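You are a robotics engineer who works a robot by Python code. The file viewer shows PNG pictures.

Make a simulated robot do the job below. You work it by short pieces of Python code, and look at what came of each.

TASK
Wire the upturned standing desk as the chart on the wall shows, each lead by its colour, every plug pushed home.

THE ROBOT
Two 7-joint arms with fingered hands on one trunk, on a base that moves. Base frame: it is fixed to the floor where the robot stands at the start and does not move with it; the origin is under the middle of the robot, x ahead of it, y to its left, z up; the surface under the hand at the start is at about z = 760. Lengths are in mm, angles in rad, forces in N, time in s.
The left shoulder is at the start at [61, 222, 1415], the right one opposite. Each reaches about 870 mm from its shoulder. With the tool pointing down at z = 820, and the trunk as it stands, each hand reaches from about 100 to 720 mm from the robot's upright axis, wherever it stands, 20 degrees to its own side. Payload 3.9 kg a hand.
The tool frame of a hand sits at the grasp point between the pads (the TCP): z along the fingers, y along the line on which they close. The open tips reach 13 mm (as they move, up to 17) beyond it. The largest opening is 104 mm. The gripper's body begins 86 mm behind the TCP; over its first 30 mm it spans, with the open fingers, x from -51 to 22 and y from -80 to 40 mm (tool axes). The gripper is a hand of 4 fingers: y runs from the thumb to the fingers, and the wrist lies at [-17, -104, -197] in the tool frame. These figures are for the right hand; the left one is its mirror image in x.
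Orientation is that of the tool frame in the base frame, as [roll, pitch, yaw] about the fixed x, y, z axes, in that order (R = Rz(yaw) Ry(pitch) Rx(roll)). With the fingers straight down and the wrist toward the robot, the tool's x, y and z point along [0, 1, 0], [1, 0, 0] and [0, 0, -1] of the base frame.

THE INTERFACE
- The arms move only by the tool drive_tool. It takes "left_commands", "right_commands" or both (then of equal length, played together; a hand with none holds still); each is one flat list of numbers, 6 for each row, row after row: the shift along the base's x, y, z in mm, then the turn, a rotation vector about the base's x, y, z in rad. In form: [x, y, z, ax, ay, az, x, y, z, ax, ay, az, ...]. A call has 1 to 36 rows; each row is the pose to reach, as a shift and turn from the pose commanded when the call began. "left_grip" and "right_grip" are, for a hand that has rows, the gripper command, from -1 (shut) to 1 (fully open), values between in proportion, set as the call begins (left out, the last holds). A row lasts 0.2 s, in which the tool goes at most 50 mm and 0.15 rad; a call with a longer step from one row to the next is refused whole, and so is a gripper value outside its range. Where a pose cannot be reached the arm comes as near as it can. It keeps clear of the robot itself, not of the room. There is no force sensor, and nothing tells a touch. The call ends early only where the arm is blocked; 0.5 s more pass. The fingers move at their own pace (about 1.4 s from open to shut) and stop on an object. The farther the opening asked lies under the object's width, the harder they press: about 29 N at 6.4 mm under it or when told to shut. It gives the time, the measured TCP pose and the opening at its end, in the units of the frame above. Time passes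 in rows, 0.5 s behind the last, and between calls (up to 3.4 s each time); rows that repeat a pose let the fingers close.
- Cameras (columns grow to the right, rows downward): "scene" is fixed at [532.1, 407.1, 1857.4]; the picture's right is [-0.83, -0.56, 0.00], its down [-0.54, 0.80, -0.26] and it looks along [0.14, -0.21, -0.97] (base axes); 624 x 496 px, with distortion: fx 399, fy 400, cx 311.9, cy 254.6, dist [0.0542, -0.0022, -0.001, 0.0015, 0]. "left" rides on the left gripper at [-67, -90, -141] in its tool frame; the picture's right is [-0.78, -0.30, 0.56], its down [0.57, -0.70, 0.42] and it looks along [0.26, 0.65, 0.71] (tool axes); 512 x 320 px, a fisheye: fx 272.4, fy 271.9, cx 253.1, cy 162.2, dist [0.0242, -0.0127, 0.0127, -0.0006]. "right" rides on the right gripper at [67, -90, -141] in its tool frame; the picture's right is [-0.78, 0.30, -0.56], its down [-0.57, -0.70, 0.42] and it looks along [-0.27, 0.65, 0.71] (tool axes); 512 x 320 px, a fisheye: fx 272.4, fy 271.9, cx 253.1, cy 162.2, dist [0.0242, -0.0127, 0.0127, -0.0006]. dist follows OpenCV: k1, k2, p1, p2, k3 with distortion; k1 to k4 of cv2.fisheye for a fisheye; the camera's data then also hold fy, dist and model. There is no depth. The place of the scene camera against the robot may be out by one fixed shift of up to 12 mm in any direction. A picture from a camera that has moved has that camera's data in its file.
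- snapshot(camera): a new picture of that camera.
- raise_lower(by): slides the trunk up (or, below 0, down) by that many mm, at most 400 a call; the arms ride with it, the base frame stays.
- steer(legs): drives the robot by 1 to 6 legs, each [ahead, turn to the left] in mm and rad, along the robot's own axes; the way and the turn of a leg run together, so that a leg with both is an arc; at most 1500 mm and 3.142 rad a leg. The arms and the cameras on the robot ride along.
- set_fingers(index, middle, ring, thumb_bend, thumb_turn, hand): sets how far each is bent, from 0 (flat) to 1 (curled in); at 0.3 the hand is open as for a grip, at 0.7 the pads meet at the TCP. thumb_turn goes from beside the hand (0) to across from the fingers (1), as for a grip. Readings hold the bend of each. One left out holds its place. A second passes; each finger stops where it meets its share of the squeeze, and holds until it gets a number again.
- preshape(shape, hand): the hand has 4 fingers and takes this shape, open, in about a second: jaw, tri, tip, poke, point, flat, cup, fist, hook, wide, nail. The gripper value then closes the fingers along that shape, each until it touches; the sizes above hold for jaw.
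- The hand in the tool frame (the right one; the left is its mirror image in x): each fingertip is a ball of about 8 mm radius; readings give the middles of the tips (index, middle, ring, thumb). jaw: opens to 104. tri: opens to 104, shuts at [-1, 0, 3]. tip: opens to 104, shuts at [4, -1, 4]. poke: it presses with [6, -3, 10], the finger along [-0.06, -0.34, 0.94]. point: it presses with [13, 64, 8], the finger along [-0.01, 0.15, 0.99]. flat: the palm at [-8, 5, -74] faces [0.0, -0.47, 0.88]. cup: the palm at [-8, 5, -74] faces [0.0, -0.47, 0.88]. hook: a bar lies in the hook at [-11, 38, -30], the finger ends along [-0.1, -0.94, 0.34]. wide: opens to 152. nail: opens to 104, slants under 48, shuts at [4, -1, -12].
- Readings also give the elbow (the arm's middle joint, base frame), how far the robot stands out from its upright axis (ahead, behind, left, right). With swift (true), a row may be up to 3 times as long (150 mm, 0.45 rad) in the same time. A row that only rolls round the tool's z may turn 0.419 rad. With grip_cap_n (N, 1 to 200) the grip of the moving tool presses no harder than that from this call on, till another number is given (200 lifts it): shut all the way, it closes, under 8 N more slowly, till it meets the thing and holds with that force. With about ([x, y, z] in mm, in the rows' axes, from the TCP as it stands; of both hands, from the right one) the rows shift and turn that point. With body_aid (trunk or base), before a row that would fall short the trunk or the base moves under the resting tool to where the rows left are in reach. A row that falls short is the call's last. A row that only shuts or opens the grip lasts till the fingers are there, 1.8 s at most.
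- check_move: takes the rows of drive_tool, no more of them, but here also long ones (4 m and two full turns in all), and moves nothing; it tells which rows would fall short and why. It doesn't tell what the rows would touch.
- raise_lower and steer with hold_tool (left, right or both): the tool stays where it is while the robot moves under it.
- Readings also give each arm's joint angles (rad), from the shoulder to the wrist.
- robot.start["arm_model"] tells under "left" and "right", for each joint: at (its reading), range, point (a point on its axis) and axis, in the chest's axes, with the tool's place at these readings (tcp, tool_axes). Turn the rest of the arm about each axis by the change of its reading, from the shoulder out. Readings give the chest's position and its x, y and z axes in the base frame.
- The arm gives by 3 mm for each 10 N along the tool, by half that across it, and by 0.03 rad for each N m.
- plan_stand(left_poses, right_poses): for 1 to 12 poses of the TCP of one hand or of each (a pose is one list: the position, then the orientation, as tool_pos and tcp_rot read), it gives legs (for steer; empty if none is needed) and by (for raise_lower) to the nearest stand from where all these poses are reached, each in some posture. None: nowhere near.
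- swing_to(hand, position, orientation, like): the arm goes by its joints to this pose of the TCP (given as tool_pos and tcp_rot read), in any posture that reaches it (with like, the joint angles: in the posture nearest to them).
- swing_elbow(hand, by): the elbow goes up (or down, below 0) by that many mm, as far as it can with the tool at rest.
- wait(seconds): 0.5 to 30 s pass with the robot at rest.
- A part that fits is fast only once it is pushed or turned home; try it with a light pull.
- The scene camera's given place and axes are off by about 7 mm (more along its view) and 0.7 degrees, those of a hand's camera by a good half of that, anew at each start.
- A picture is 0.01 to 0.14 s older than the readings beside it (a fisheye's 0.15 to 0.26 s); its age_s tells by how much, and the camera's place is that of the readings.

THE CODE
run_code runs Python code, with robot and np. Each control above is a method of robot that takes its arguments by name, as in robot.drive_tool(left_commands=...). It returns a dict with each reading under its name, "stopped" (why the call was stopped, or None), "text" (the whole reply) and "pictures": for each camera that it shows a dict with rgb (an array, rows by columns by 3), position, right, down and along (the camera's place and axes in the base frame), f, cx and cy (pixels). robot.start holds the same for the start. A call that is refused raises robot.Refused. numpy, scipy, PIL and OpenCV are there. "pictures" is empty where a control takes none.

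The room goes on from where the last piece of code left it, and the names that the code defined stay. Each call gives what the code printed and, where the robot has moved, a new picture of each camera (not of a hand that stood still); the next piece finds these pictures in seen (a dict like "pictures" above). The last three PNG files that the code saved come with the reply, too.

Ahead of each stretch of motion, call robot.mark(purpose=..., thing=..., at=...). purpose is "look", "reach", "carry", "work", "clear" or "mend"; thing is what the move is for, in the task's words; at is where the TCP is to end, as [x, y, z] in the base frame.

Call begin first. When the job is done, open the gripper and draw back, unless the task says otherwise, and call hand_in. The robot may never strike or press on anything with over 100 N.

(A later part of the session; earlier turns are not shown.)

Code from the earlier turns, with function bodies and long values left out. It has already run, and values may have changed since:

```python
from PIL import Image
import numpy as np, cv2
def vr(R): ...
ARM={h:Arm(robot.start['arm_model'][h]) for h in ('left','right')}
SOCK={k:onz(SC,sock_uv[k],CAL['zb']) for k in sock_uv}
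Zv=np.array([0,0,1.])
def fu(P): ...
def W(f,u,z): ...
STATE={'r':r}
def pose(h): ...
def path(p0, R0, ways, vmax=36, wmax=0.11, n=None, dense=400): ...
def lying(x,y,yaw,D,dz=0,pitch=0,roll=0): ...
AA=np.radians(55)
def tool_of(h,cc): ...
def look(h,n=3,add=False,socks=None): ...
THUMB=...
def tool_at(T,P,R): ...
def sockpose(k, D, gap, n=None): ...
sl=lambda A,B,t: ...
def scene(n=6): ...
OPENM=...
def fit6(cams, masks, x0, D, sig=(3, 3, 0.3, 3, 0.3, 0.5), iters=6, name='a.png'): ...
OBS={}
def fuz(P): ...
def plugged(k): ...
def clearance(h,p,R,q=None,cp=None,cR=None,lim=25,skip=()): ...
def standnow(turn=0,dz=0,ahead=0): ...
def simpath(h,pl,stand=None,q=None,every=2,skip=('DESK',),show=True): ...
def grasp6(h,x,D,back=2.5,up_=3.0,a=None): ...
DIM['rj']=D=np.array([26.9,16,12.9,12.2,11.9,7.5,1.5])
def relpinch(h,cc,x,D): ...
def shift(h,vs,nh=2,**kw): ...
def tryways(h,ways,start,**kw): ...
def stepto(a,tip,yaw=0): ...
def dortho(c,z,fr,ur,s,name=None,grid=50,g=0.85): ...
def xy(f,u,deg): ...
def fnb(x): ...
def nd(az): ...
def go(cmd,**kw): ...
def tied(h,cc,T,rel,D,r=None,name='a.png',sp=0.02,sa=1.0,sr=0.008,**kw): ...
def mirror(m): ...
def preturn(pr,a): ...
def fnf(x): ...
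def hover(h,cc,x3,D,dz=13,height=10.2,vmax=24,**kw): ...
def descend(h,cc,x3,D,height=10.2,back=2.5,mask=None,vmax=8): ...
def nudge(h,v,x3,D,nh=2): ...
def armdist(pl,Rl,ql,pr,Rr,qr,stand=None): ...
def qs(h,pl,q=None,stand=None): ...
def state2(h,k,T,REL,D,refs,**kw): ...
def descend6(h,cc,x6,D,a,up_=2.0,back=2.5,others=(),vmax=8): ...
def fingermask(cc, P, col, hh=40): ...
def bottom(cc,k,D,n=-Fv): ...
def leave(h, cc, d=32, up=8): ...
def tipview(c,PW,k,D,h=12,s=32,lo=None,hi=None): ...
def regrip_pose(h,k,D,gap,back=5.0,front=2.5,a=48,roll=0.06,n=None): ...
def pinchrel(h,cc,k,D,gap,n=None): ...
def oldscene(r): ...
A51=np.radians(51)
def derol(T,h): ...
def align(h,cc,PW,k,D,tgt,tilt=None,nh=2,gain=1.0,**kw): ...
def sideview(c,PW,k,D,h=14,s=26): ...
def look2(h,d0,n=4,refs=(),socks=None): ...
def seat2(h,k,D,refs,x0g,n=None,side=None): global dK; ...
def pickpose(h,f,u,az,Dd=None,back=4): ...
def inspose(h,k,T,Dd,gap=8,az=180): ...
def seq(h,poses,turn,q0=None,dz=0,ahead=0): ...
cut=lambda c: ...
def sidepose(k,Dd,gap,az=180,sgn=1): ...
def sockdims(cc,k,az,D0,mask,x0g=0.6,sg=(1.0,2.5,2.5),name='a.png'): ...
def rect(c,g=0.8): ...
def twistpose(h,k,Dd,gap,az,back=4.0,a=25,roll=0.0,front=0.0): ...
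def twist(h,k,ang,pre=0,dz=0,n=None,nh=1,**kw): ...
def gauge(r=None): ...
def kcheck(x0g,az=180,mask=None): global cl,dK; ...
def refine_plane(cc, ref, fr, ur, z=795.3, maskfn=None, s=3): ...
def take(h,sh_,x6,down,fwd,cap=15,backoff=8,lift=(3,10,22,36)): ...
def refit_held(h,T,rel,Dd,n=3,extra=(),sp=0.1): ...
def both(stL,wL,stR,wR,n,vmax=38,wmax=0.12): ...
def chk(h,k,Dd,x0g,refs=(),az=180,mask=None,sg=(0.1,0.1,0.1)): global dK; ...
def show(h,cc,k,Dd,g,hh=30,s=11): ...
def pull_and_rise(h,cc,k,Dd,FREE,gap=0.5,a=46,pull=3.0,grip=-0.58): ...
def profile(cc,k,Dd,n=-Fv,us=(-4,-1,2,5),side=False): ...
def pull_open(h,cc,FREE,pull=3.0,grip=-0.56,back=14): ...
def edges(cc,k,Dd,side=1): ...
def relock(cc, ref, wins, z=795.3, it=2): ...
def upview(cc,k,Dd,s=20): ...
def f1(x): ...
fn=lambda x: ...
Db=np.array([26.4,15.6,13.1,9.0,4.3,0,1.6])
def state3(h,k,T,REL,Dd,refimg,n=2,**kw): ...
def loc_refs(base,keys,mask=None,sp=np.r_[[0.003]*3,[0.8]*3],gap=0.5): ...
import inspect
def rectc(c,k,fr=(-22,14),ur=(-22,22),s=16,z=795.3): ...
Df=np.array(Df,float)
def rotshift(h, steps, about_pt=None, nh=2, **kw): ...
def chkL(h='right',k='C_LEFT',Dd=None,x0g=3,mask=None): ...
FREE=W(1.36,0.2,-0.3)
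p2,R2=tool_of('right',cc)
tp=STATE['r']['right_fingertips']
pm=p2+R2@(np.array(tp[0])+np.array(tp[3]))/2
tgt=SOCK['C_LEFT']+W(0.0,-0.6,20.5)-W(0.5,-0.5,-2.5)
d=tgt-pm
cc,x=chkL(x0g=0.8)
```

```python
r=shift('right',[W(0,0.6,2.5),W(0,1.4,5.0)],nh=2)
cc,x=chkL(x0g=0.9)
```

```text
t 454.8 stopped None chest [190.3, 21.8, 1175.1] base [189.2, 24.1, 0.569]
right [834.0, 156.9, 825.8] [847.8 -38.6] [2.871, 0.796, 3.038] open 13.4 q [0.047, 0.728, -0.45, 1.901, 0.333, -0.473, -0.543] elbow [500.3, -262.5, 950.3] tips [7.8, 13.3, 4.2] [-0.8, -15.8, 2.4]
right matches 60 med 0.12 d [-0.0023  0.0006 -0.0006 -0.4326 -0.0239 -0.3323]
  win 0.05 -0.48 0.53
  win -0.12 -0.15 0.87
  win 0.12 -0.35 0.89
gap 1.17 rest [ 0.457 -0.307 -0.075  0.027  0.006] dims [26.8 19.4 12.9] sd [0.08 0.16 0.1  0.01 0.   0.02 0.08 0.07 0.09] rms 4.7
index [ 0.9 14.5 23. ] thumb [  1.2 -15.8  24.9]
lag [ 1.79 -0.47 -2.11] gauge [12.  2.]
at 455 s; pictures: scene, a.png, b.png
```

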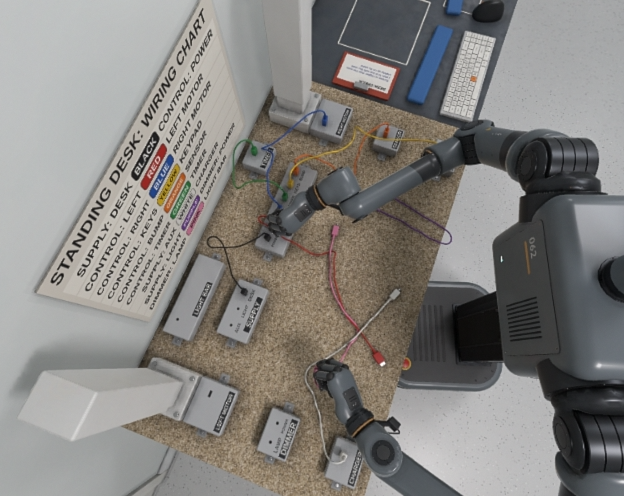

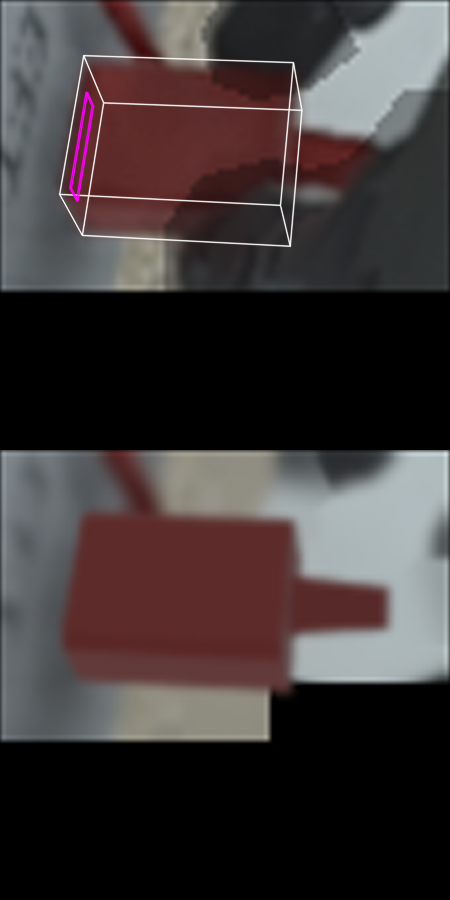

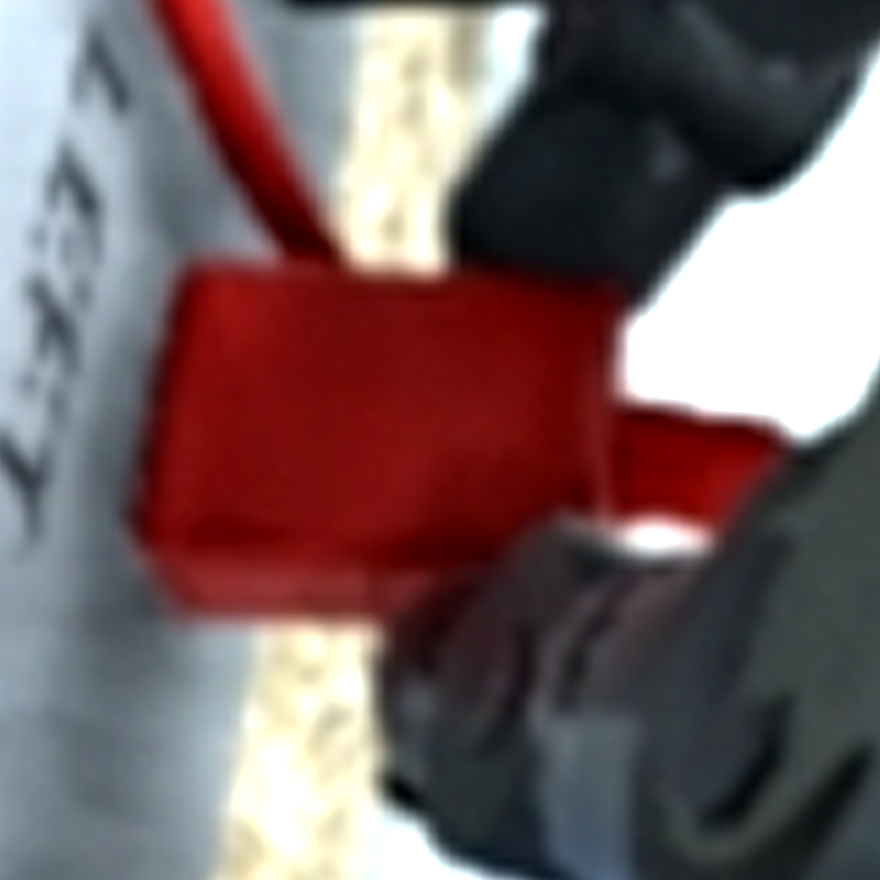

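```python
r=shift('right',[W(-1.0,-1.2,-4),W(-2.2,-2.4,-8),W(-2.8,-3.6,-12)],nh=2)
cc,x=chkL(x0g=0.7)
xb=sockdims(cc,'C_RIGHT',180,Df,THUMB['right'],x0g=0.6,sg=(0.1,0.1,0.1),name=None)
Image.fromarray(np.hstack([upview(cc,'C_LEFT',Df),upview(cc,'C_RIGHT',Df)])).save('a.png')
```

```text
t 455.9 stopped None chest [187.1, 22.0, 1176.0] base [189.2, 24.2, 0.569]
right [830.8, 156.0, 823.7] [844.4 -38.8] [2.853, 0.813, 3.026] open 12.8 q [0.03, 0.717, -0.449, 1.895, 0.314, -0.443, -0.548] elbow [494.3, -258.9, 950.3] tips [7.4, 13.7, 3.1] [-2.3, -14.1, 3.0]
right matches 59 med 0.14 d [-0.0018 -0.0011 -0.0004 -0.7517  0.0825 -0.0736]
  win 0.18 -1.15 0.55
  win -0.05 -0.22 0.84
  win 0.12 -0.48 0.89
gap 1.46 rest [ 0.053  0.028 -0.018  0.069 -0.01 ] dims [26.8 19.3 12.9] sd [0.08 0.15 0.09 0.01 0.   0.01 0.08 0.07 0.09] rms 3.6
index [-2.8 14.9 22.2] thumb [ -0.4 -14.4  23.9]
lag [1.28 3.15 7.92] gauge [-8.  1.]
gap 0.34 rest [ 0.301 -0.16  -0.013 -0.007 -0.   ] dims [26.7 19.3 12.9] sd [0.08 0.16 0.06 0.01 0.   0.01 0.07 0.06 0.1 ] rms 8.2
at 456 s; pictures: scene, right, b.png, a.png
```

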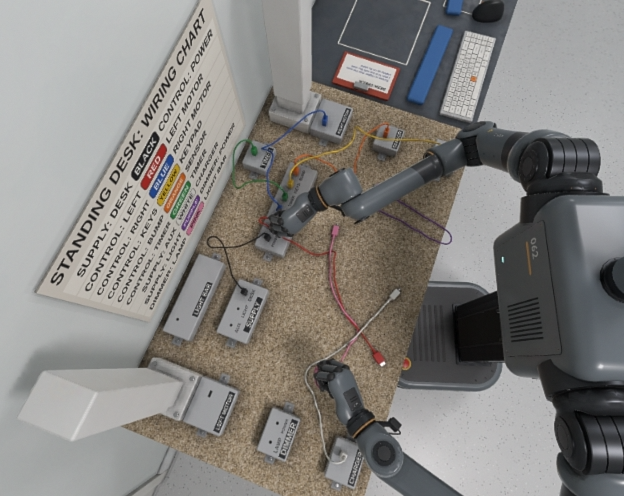

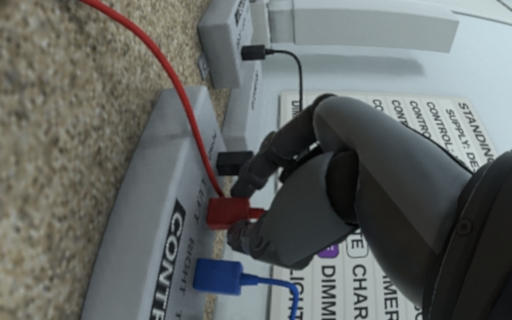

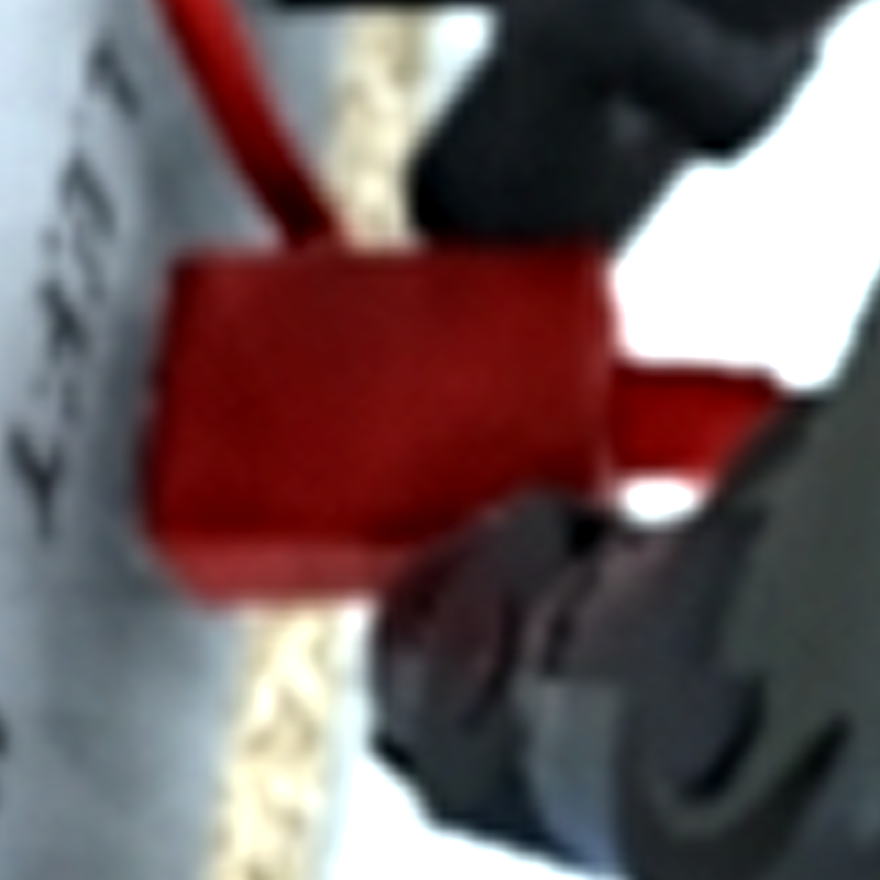

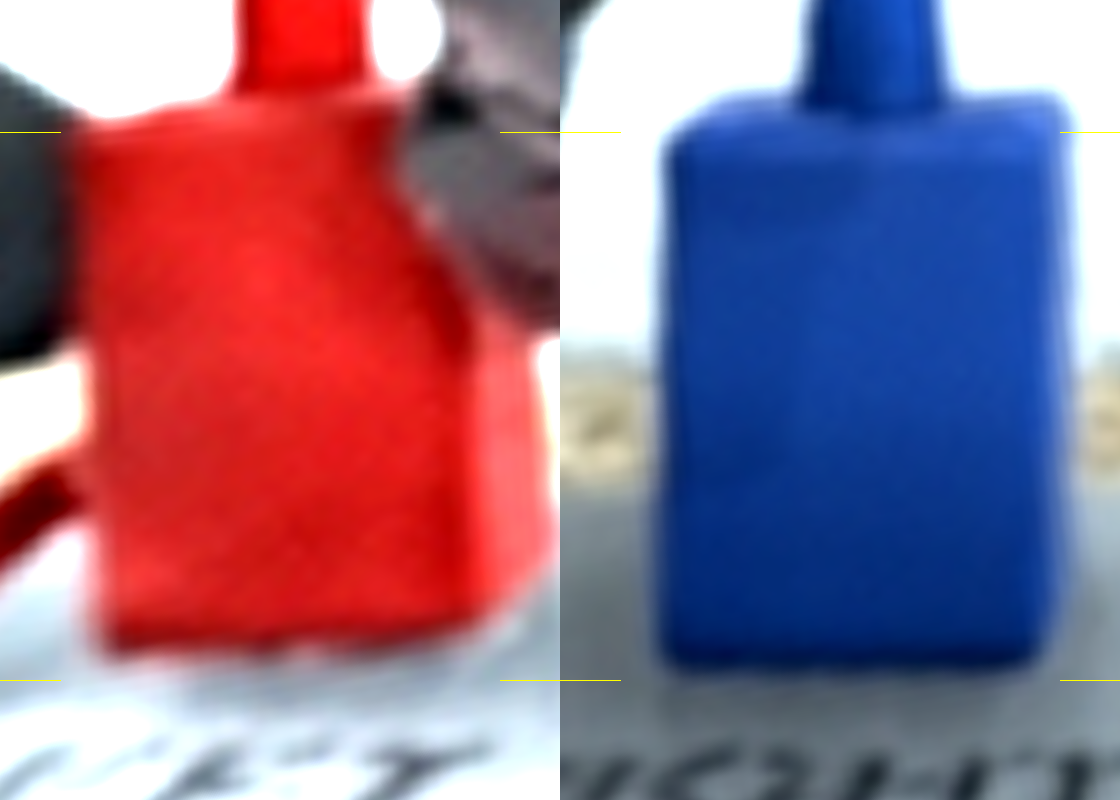

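```python
r=shift('right',[W(0,-1.6,-1),W(0,-3.2,-2.5)],nh=2)
cc,x=chkL(x0g=0.9)
xb=sockdims(cc,'C_RIGHT',180,Df,THUMB['right'],x0g=0.6,sg=(0.1,0.1,0.1),name=None)
Image.fromarray(np.hstack([upview(cc,'C_LEFT',Df),upview(cc,'C_RIGHT',Df)])).save('a.png')
```

```text
t 457.0 stopped None chest [187.2, 21.9, 1176.0] base [189.2, 24.1, 0.569]
right [831.0, 153.2, 822.0] [844.  -41.5] [2.845, 0.812, 3.026] open 14.6 q [0.024, 0.721, -0.447, 1.892, 0.318, -0.428, -0.55] elbow [493.5, -263.5, 948.9] tips [7.3, 15.9, 3.7] [-1.9, -13.2, 2.3]
right matches 57 med 0.12 d [-0.0025  0.0006 -0.0003 -0.7714 -0.4268  0.7007]
  win -0.45 -0.48 0.58
  win -0.18 -0.42 0.84
  win -0.12 -0.45 0.89
gap 0.7 rest [ 0.183 -0.033 -0.006  0.052 -0.021] dims [26.8 19.4 12.9] sd [0.07 0.15 0.09 0.01 0.   0.02 0.08 0.07 0.09] rms 3.8
index [-2.3 15.2 21.1] thumb [ -1.2 -15.3  22.9]
lag [1.03 4.51 9.12] gauge [-14.   2.]
gap 0.33 rest [ 0.307 -0.156 -0.022 -0.003  0.005] dims [26.7 19.3 12.9] sd [0.08 0.16 0.06 0.01 0.   0.01 0.07 0.06 0.1 ] rms 8.2
at 457 s; pictures: scene, b.png, a.png
```

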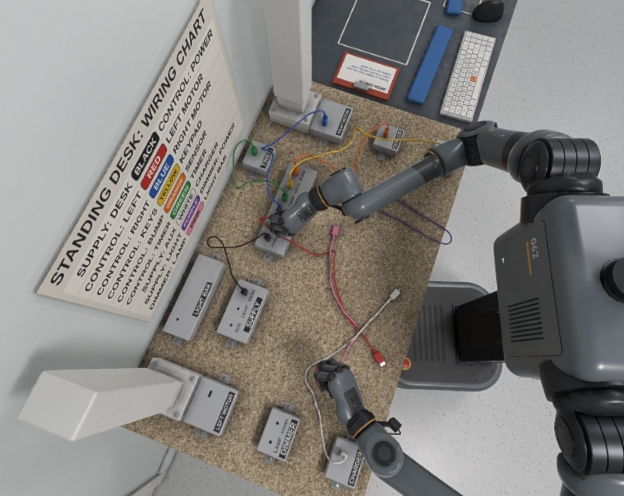

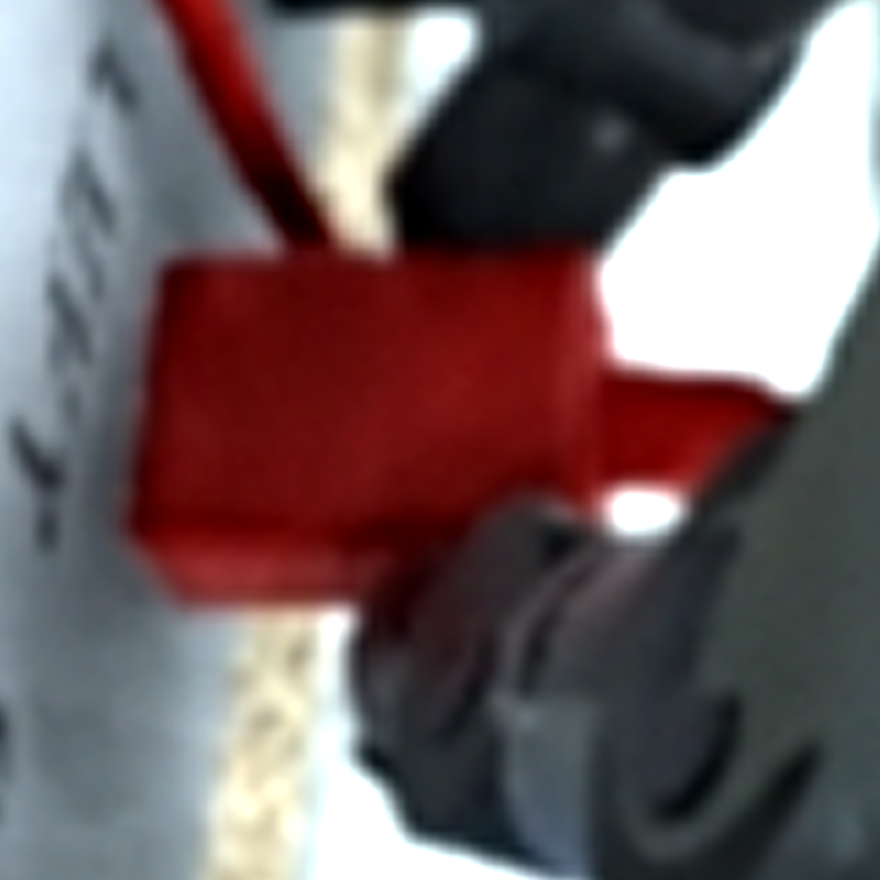

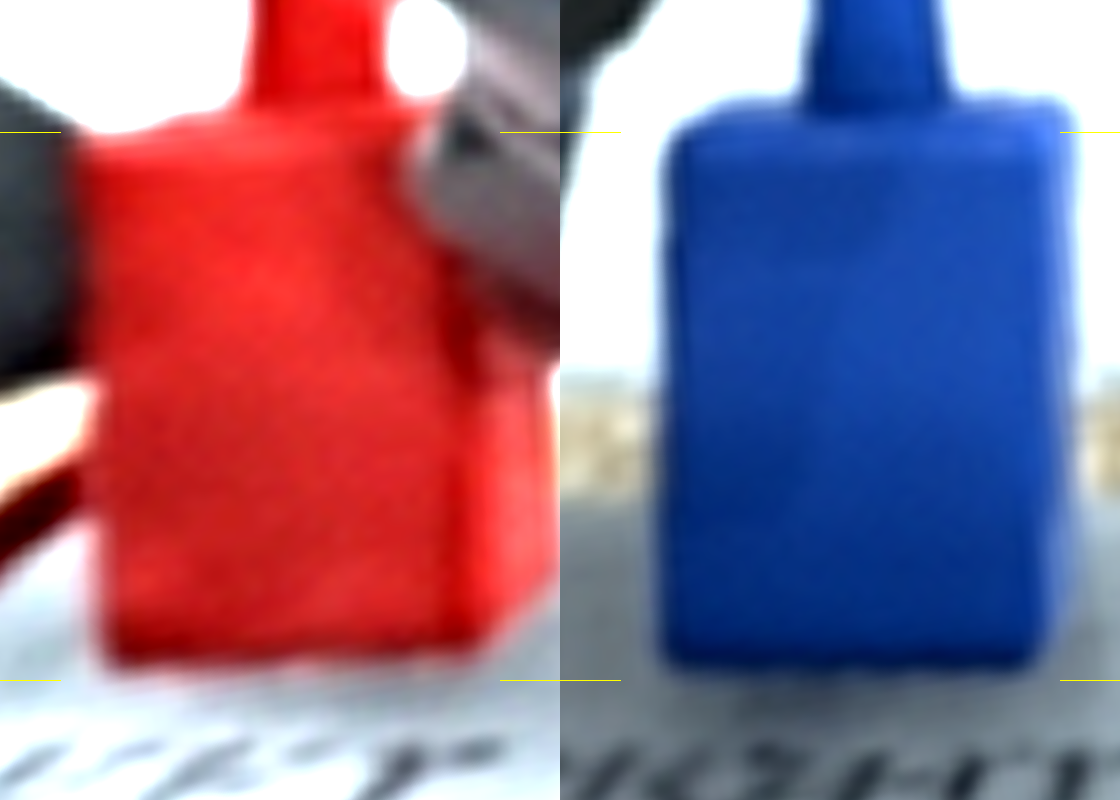

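```python
r=shift('right',[W(0,-1.4,-0.8),W(0,-2.8,-2.0)],nh=2)
cc,x=chkL(x0g=0.5)
xb=sockdims(cc,'C_RIGHT',180,Df,THUMB['right'],x0g=0.6,sg=(0.1,0.1,0.1),name=None)
Image.fromarray(np.hstack([upview(cc,'C_LEFT',Df),upview(cc,'C_RIGHT',Df)])).save('a.png')
```

```text
t 458.1 stopped None chest [187.1, 22.2, 1176.0] base [189.2, 24.1, 0.569]
right [831.2, 152.3, 821.0] [844.  -42.5] [2.839, 0.811, 3.02] open 14.9 q [0.021, 0.73, -0.445, 1.892, 0.326, -0.421, -0.552] elbow [495.8, -264.5, 950.6] tips [7.4, 15.5, 4.4] [-1.0, -13.1, 1.7]
right matches 58 med 0.11 d [-0.0016  0.0002 -0.0011 -0.4133  0.6308  0.6658]
  win -0.48 -0.88 0.56
  win -0.38 -0.35 0.87
  win -0.22 -0.38 0.89
gap 0.22 rest [ 0.3   -0.233 -0.022  0.014 -0.009] dims [26.9 19.5 12.9] sd [0.07 0.15 0.09 0.01 0.   0.02 0.08 0.07 0.09] rms 4.1
index [-1.7 13.1 20.3] thumb [ -2.  -16.7  22.4]
lag [ 1.23  5.61 10.88] gauge [-15.   5.]
gap 0.42 rest [ 0.181 -0.103 -0.022 -0.004 -0.004] dims [26.8 19.4 12.9] sd [0.08 0.16 0.06 0.01 0.   0.01 0.07 0.06 0.1 ] rms 8.4
at 458 s; pictures: scene, b.png, a.png
```

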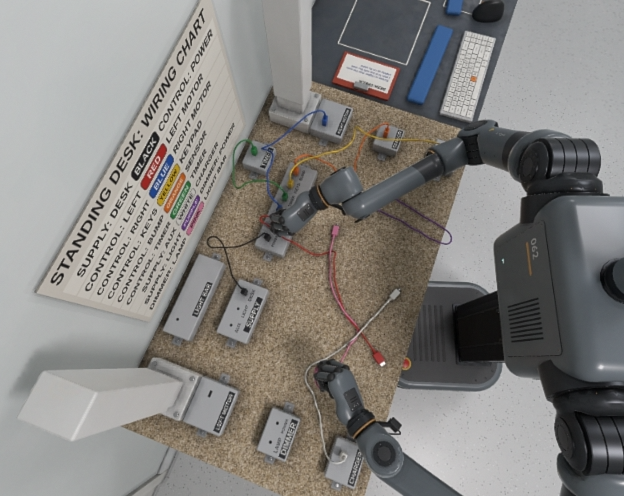

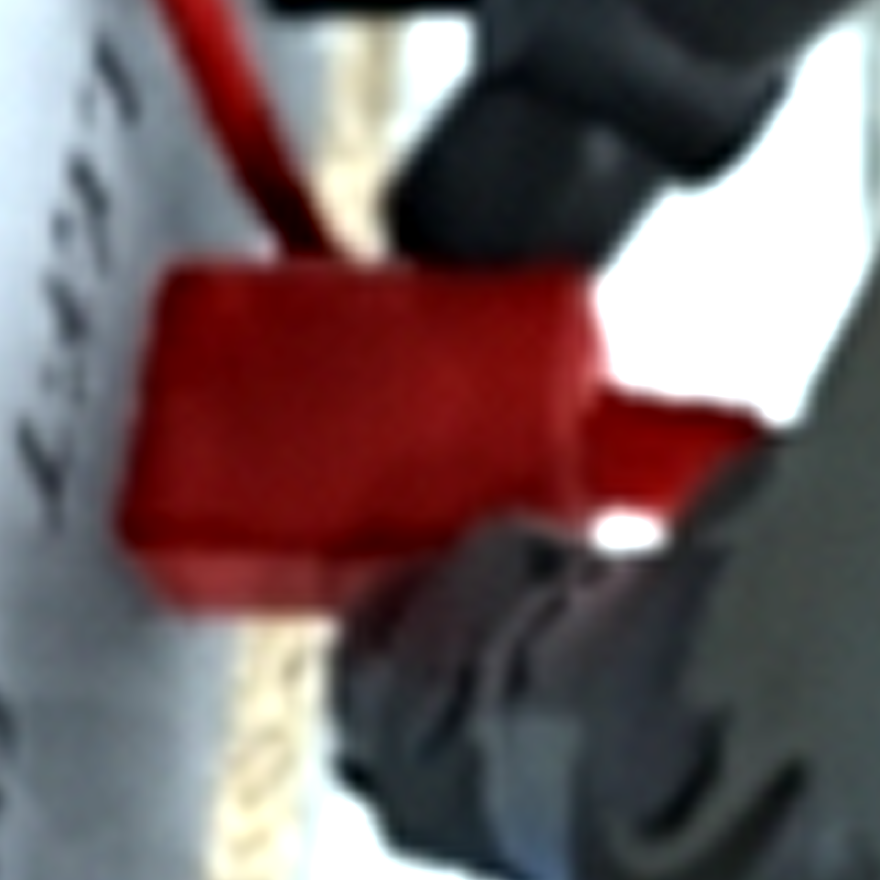

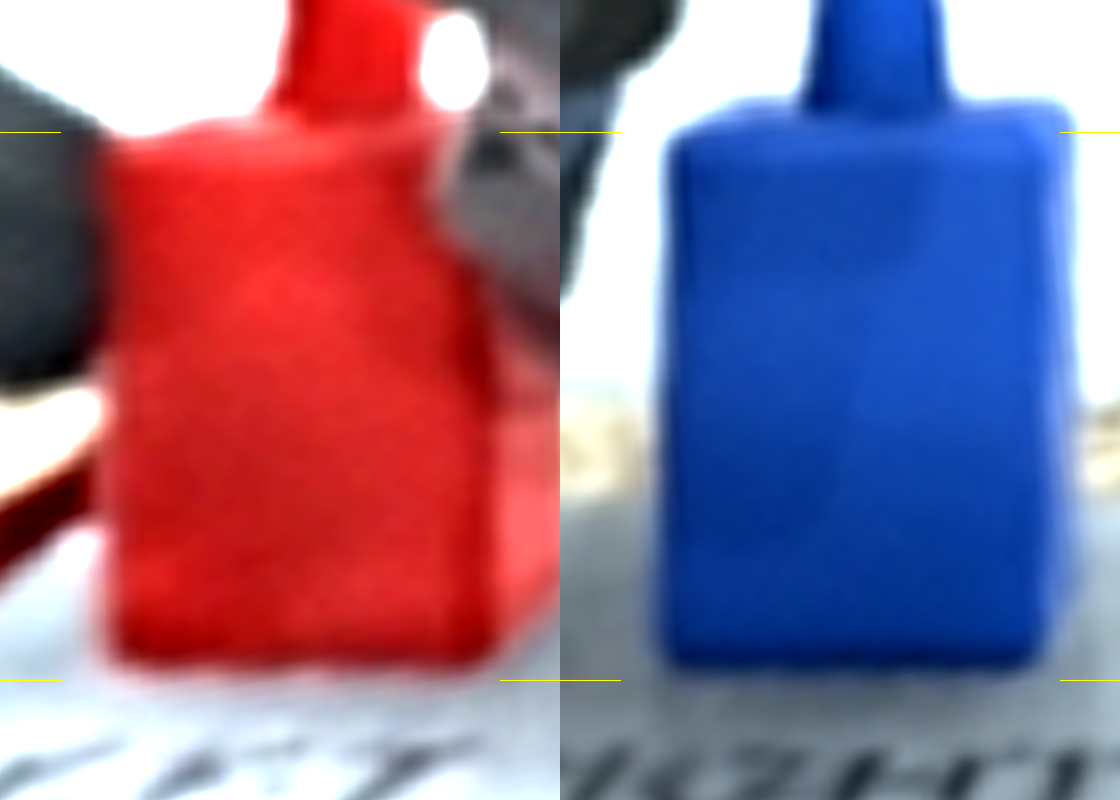

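```python
FREE=W(1.2,0.2,0.8)
robot.mark(purpose='clear',thing='red plug in CONTROL LEFT',at=[float(v) for v in tool_of('right',cc)[0]+W(-10,0,10)])
r=pull_open('right',cc,FREE,pull=2.5,grip=-0.52,back=18)
cc,x=chkL(x0g=0.4,mask=OPENM['right'])
xb=sockdims(cc,'C_RIGHT',180,Df,OPENM['right'],x0g=0.6,sg=(0.1,0.1,0.1),name=None)
Image.fromarray(np.hstack([upview(cc,'C_LEFT',Df),upview(cc,'C_RIGHT',Df)])).save('a.png')
```

```text
t 459.6 stopped None chest [189.1, 21.7, 1175.6] base [189.2, 24.1, 0.567]
right [831.8, 153.1, 824.6] [844.7 -41.8] [2.865, 0.803, 3.034] open 14.5 q [0.035, 0.728, -0.45, 1.901, 0.323, -0.457, -0.541] elbow [496.0, -262.1, 950.2] tips [8.1, 15.7, 4.6] [-0.1, -14.3, 2.6]
pull gauge [ 2. -1.]
t 462.1 stopped None chest [188.8, 21.9, 1176.0] base [189.2, 24.1, 0.569]
right [817.9, 151.6, 834.8] [830.9 -40.1] [2.868, 0.803, 3.036] open 24.0 q [-0.009, 0.723, -0.422, 1.972, 0.314, -0.501, -0.55] elbow [486.1, -269.1, 948.3] tips [8.0, 19.4, 4.3] [-0.1, -20.8, 2.4]
right matches 82 med 0.1 d [-0.0017  0.0003  0.001  -0.9275  1.3432 -0.4567]
  win -0.08 -0.85 0.52
  win -0.18 -0.15 0.87
  win -0.08 -0.25 0.89
gap 0.15 rest [ 0.395 -0.11  -0.012  0.002 -0.01 ] dims [26.7 19.3 12.9] sd [0.08 0.16 0.09 0.01 0.   0.02 0.07 0.07 0.09] rms 5.9
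index [-15.   18.1  33.1] thumb [-16.7 -22.9  32.6]
lag [ 1.37  1.97 -0.88] gauge [0. 1.]
gap 0.39 rest [ 0.166 -0.108  0.001 -0.01   0.003] dims [26.6 19.2 12.8] sd [0.09 0.17 0.06 0.01 0.   0.01 0.07 0.06 0.1 ] rms 8.2
at 462 s; pictures: scene, right, b.png, a.png
```

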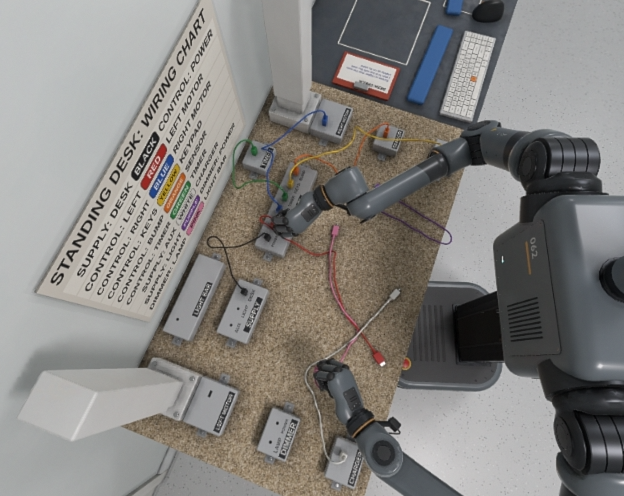

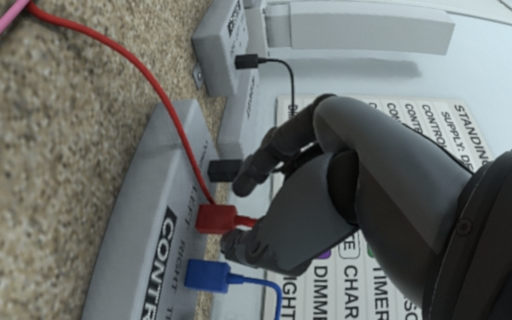

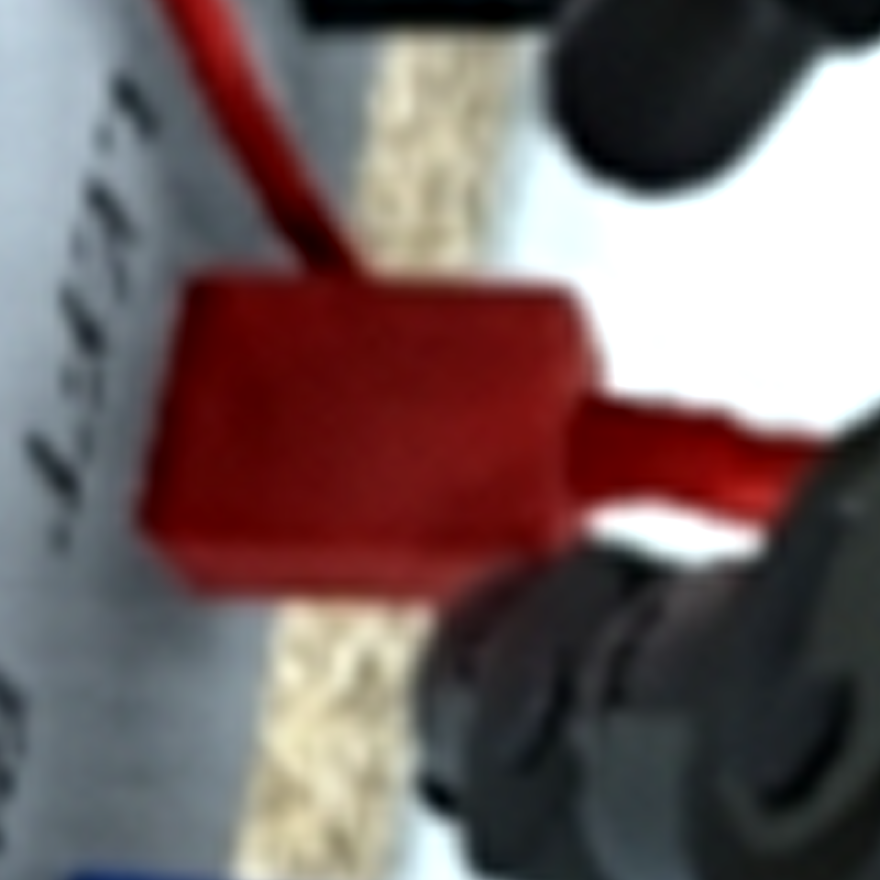

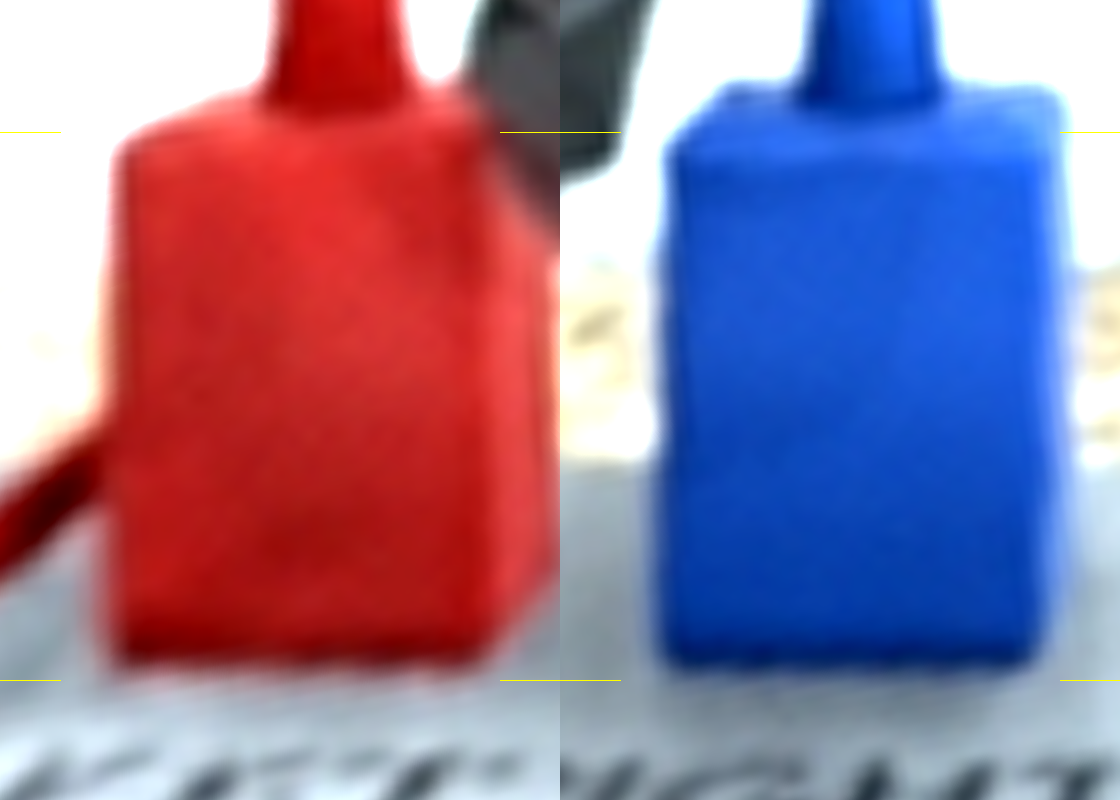

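```python
plugged('C_LEFT')
```

```text
at 462 s; pictures: none, as the robot has not moved
```

```python
cs=scene(8);cl=look('left',4)
dortho(cs,762,(370,1040),(-330,560),1.6,'a.png')
Image.fromarray(cl['rgb']).resize((1024,640),Image.BICUBIC).save('b.png')
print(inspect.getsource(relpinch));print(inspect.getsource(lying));print(OBS.keys());print(A51,AA,Db,D)
```

```text
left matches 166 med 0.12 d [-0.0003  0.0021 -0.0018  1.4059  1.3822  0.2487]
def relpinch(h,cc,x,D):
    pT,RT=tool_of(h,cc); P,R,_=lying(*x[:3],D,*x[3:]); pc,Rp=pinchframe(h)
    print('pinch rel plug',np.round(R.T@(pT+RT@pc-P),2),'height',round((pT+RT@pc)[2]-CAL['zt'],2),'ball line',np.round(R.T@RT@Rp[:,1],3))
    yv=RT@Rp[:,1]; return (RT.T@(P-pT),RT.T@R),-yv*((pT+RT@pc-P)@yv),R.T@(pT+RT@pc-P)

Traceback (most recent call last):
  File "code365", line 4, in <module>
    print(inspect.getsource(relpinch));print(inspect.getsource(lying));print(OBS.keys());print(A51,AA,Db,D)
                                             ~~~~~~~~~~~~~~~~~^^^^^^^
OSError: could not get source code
at 462 s; pictures: a.png, b.png
```

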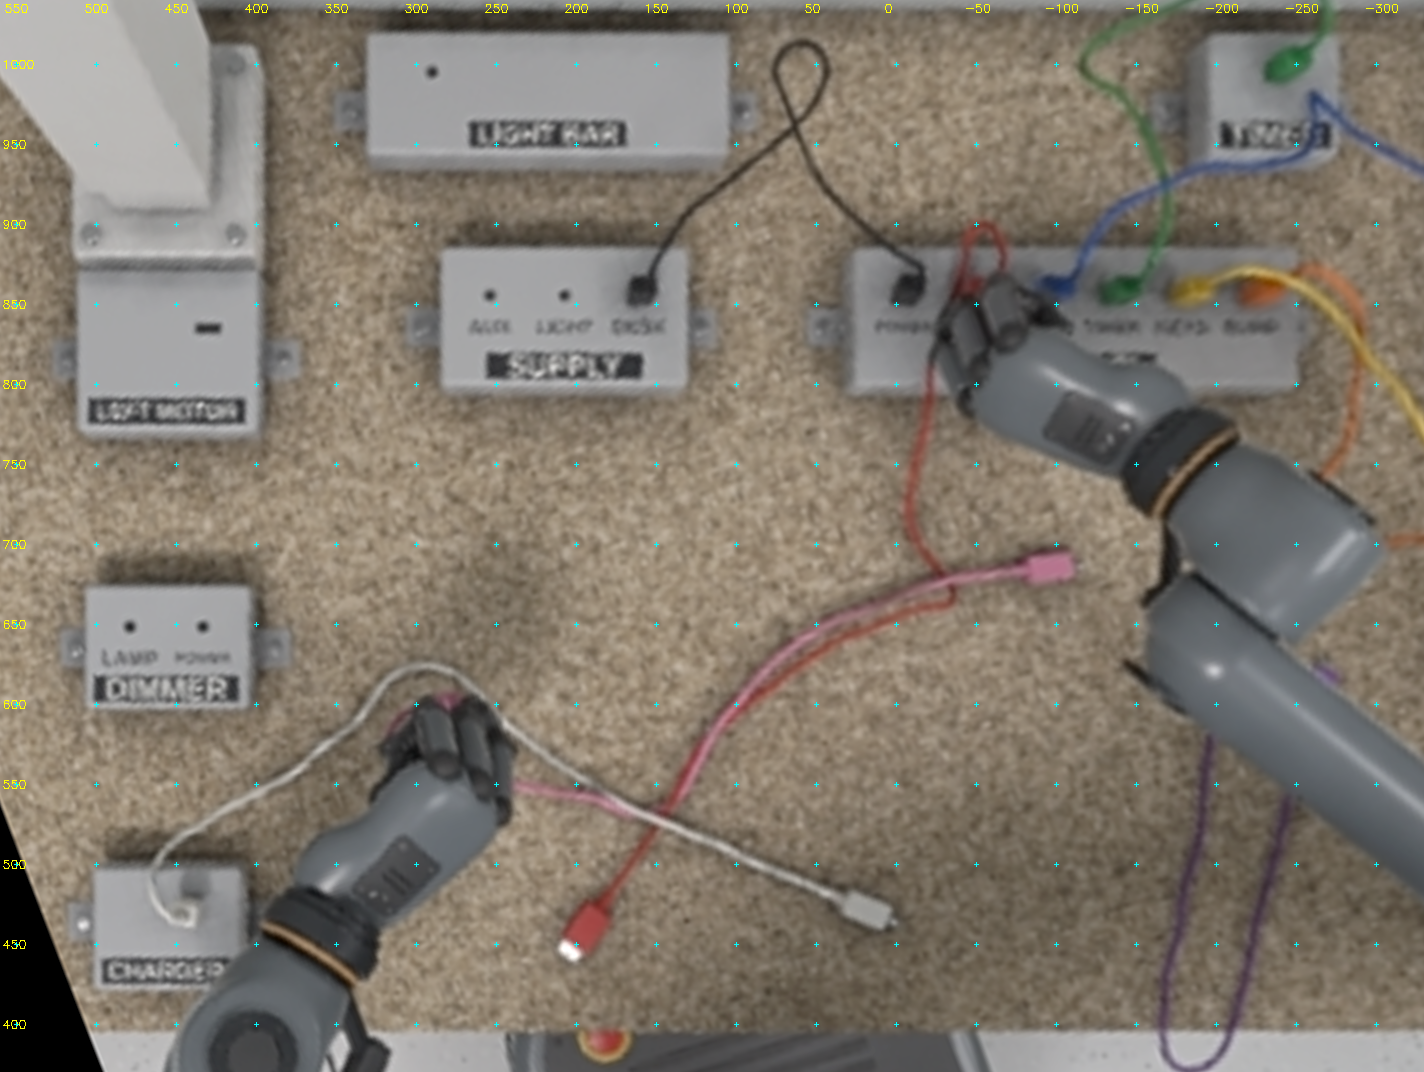

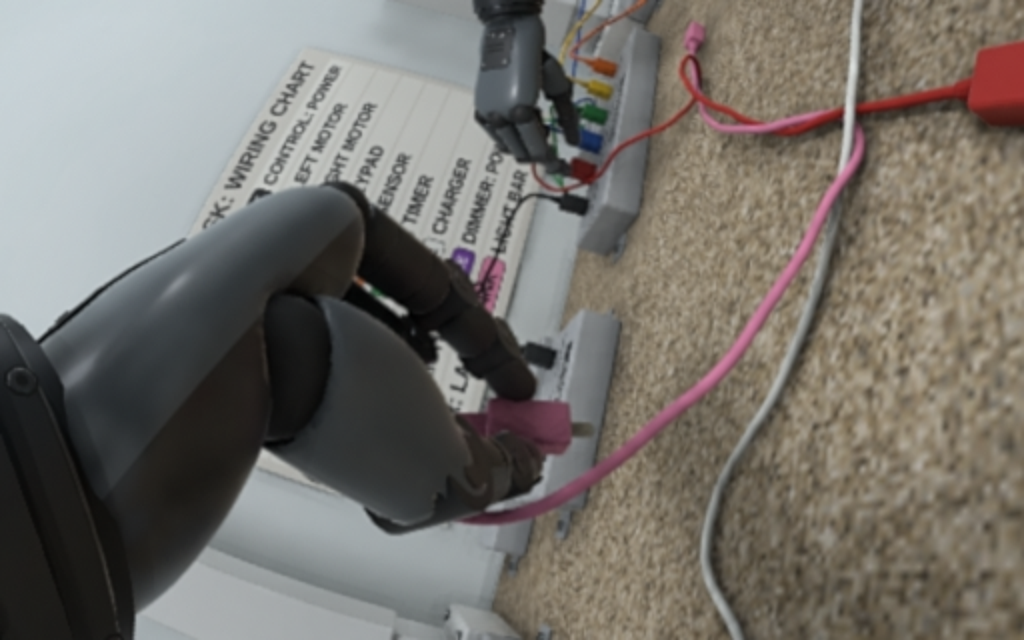

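```python
print(OBS.keys());print(A51,AA,Db,D)
xW=fit6([cs],[None],np.r_[xy(472,18,-108),0,0,0],Db,sig=(3,3,0.3,0.1,0.02,0.02))
print(np.round(fu(np.r_[xW[:2],0]),1),np.degrees(xW[2]-0.231))
pW,RW,TW=grasp6('right',xW,Db,back=4.2,up_=9.3-Db[2]/2,a=A51)
cc=look('right',3);p2,R2,w1=leave('right',cc,d=30,up=14)
print(np.round(fuz(vr(RW@R2.T)),2))
for via in [W(700,-40,930),W(640,-40,930),W(620,0,950)]:
    ways=[w1,(via,sl(R2,RW,0.4)),(pW+Zv*75,sl(R2,RW,0.95)),(pW+Zv*17,RW)]
    print(tryways('right',ways,(p2,R2),vmax=42,wmax=0.13))
simpath('right',path(p2,R2,ways,vmax=42,wmax=0.13));
```

```text
dict_keys(['CONTROL', 'TIMERBOX', 'RMOTORBOX', 'SENSORBOX', 'KEYPADBOX', 'SUPPLY', 'LIGHTBARBOX', 'LMOTORBOX', 'DIMMER', 'CHARGERBOX', 'RLEG', 'LLEG', 'RPLATE', 'LPLATE', 'WALL', 'DESK', 'P_C_TIMER', 'Q_C_TIMER', 'P_TIMER', 'Q_TIMER', 'P_C_BUMP', 'Q_C_BUMP', 'P_SENSOR', 'Q_SENSOR', 'P_C_RIGHT', 'Q_C_RIGHT', 'P_RMOTOR', 'Q_RMOTOR', 'ORARCH', 'P_S_DESK', 'Q_S_DESK', 'P_C_KEYS', 'Q_C_KEYS', 'P_KEYPAD', 'Q_KEYPAD', 'P_C_POWER', 'Q_C_POWER', 'P_CHARGER', 'Q_CHARGER', 'P_C_LEFT', 'Q_C_LEFT'])
0.8901179185171081 0.9599310885968813 [26.4 15.6 13.1  9.   4.3  0.   1.6] [26.9 16.  12.9 12.2 11.9  7.5  1.5]
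fit [454.6  127.26  -1.74  -0.    -0.    -0.  ] sd [0.3  0.57 0.02 0.1  0.02 0.02] rms [11.39]
[471.7  19.6] -112.85326206580103
right matches 82 med 0.11 d [-0.0016  0.0003  0.001  -0.9352  1.3627 -0.4471]
[-0.88  1.33  0.93]
(19, 'every row is in reach')
(19, 'every row is in reach')
(19, 'every row is in reach')
0 [822. -43. 850.] [-0.03  0.74 -0.41  2.03  0.31 -0.54 -0.53] e 0 elb [ 408. -379.  954.] {'P_C_RIGHT': ('th1', 22), 'Q_C_RIGHT': ('th1', 20), 'Q_C_POWER': ('idx1', 25), 'P_C_LEFT': ('idx1', 20), 'Q_C_LEFT': ('idx1', 14)}
2 [770. -34. 896.] [-0.    0.93 -0.4   2.28  0.5  -0.78 -0.48] e 0 elb [ 427. -413.  993.] {}
4 [700. -18. 931.] [ 0.11  1.07 -0.39  2.47  0.8  -1.05 -0.43] e 0 elb [ 460. -425. 1032.] {}
6 [635.  -3. 949.] [ 0.27  1.07 -0.41  2.48  1.07 -1.31 -0.38] e 56 elb [ 494. -410. 1043.] {}
8 [586.   7. 946.] [ 0.43  1.01 -0.49  2.48  1.3  -1.48 -0.35] e 36 elb [ 524. -382. 1043.] {}
10 [538.  16. 928.] [ 0.56  0.94 -0.64  2.48  1.46 -1.56 -0.32] e 0 elb [ 548. -353. 1042.] {}
12 [499.  24. 898.] [ 0.66  0.86 -0.82  2.36  1.58 -1.6  -0.35] e 0 elb [ 564. -322. 1038.] {}
14 [478.  28. 859.] [ 0.74  0.75 -0.99  2.16  1.7  -1.63 -0.44] e 0 elb [ 575. -286. 1031.] {}
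16 [476.  28. 801.] [ 0.78  0.65 -1.15  1.91  1.74 -1.63 -0.6 ] e 0 elb [ 577. -255. 1020.] {}
17 [476.  28. 785.] [ 0.79  0.63 -1.19  1.86  1.75 -1.61 -0.64] e 0 elb [ 578. -249. 1019.] {}
at 462 s; pictures: scene, a.png
```

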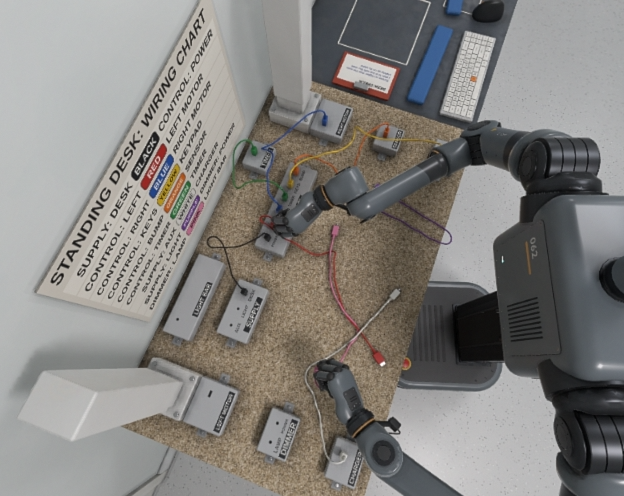

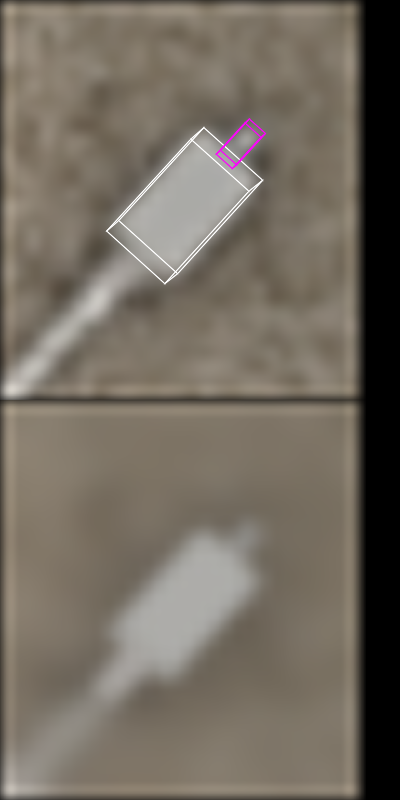

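```python
print(ARM['right'].rng.T)
pL,RL=pose('left');qL=np.array(STATE['r']['left_joint angles'])
ways=[w1,(W(700,-30,925),sl(R2,RW,0.35)),(W(560,15,900),sl(R2,RW,0.8)),(pW+Zv*60,sl(R2,RW,0.99)),(pW+Zv*17,RW)]
print(tryways('right',ways,(p2,R2),vmax=42,wmax=0.13))
pl=path(p2,R2,ways,vmax=42,wmax=0.13);Q=qs('right',pl)
for i in range(0,len(pl),2): print(i,np.round(fuz(pl[i][0])),np.round(Q[i],2),armdist(pL,RL,qL,*pl[i],Q[i]),'wrist',np.round(fuz(pl[i][0]+pl[i][1]@[-17,-104,-197])),'cam',np.round(fuz(pl[i][0]+pl[i][1]@[67,-90,-141])))
pg,Rg=tool_at(TW,*sockpose('S_AUX',Db,9))
ways2=[(pW+Zv*45,RW),(W(570,40,860),sl(RW,Rg,0.2)),(W(700,110,900),sl(RW,Rg,0.6)),(pg+W(-30,-25,45),sl(RW,Rg,0.97)),(pg,Rg)]
pl2=path(pW,RW,ways2,vmax=42,wmax=0.13);Q2=qs('right',pl2,q=Q[-1])
for i in list(range(0,len(pl2),2))+[len(pl2)-1]: print(i,np.round(fuz(pl2[i][0])),np.round(Q2[i],2),armdist(pL,RL,qL,*pl2[i],Q2[i]),clearance('right',*pl2[i],Q2[i],*standnow(),skip=('DESK',)))
```

```text
[[-1.15192 -0.40143 -2.56563  0.03491 -2.86234 -2.00713 -3.00197]
 [ 2.96706  2.56563  2.56563  2.51327  2.86234  2.00713  3.00197]]
(19, 'every row is in reach')
0 [822. -42. 850.] [-0.03  0.74 -0.41  2.03  0.3  -0.54 -0.53] (290, 'idx3', 'palmI') wrist [ 673. -152.  974.] cam [ 661. -118.  879.]
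2 [779. -41. 892.] [ 0.01  0.95 -0.4   2.25  0.54 -0.75 -0.49] (276, 'idx3', 'palmI') wrist [ 657. -151. 1043.] cam [ 631. -126.  948.]
4 [736. -37. 917.] [ 0.15  1.14 -0.38  2.36  0.93 -0.96 -0.52] (260, 'idx3', 'idx3') wrist [ 659. -139. 1100.] cam [ 613. -131. 1009.]
6 [693. -28. 925.] [ 0.32  1.18 -0.42  2.38  1.22 -1.17 -0.56] (238, 'idx3', 'idx3') wrist [ 664. -114. 1129.] cam [ 602. -123. 1048.]
8 [652. -15. 922.] [ 0.5   1.12 -0.53  2.33  1.43 -1.36 -0.56] (216, 'idx3', 'idx3') wrist [ 671.  -76. 1136.] cam [ 598. -103. 1070.]
10 [611.  -0. 914.] [ 0.66  1.03 -0.68  2.25  1.59 -1.51 -0.55] (184, 'idx3', 'ring1') wrist [ 675.  -29. 1126.] cam [ 596.  -73. 1078.]
12 [564.  14. 901.] [ 0.78  0.91 -0.83  2.16  1.73 -1.61 -0.52] (147, 'idx3', 'palmR') wrist [ 668.   21. 1099.] cam [ 589.  -38. 1072.]
14 [498.  25. 864.] [ 0.82  0.78 -1.02  2.09  1.79 -1.62 -0.5 ] (120, 'idx3', 'palmR') wrist [ 630.   67. 1039.] cam [ 556.   -3. 1033.]
16 [476.  28. 801.] [ 0.82  0.66 -1.19  1.9   1.78 -1.6  -0.62] (105, 'idx3', 'wrist') wrist [622.  92. 958.] cam [553.  17. 964.]
0 [476.  28. 786.] [ 0.86  0.65 -1.26  1.86  1.8  -1.55 -0.66] (103, 'idx3', 'wrist') {}
2 [502.  30. 838.] [ 0.93  0.79 -1.19  2.02  1.82 -1.49 -0.57] (117, 'idx3', 'palmR') {}
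4 [573.  41. 861.] [ 0.97  0.9  -1.12  2.03  1.76 -1.41 -0.59] (111, 'idx3', 'palmR') {}
6 [619.  58. 880.] [ 0.99  0.98 -1.08  2.09  1.62 -1.27 -0.53] (123, 'idx3', 'palmR') {}
8 [660.  82. 894.] [ 0.98  1.01 -1.08  2.12  1.41 -1.13 -0.42] (121, 'idx3', 'idx3') {}
10 [700. 110. 900.] [ 0.96  0.99 -1.11  2.12  1.1  -1.   -0.27] (118, 'idx3', 'idx3') {}
12 [741. 149. 898.] [ 0.91  0.87 -1.14  2.02  0.7  -0.91 -0.08] (117, 'ring1', 'idx3') {}
14 [782. 195. 891.] [ 0.84  0.68 -1.15  1.81  0.28 -0.85  0.1 ] (109, 'ring1', 'palmI') {}
16 [824. 237. 873.] [ 0.78  0.46 -1.12  1.49 -0.14 -0.73  0.28] (84, 'idx3', 'j6') {}
18 [845. 254. 836.] [ 0.77  0.33 -1.1   1.23 -0.31 -0.59  0.38] (75, 'idx3', 'j6') {}
18 [845. 254. 836.] [ 0.77  0.33 -1.1   1.23 -0.31 -0.59  0.38] (75, 'idx3', 'j6') {}
at 462 s; pictures: scene
```

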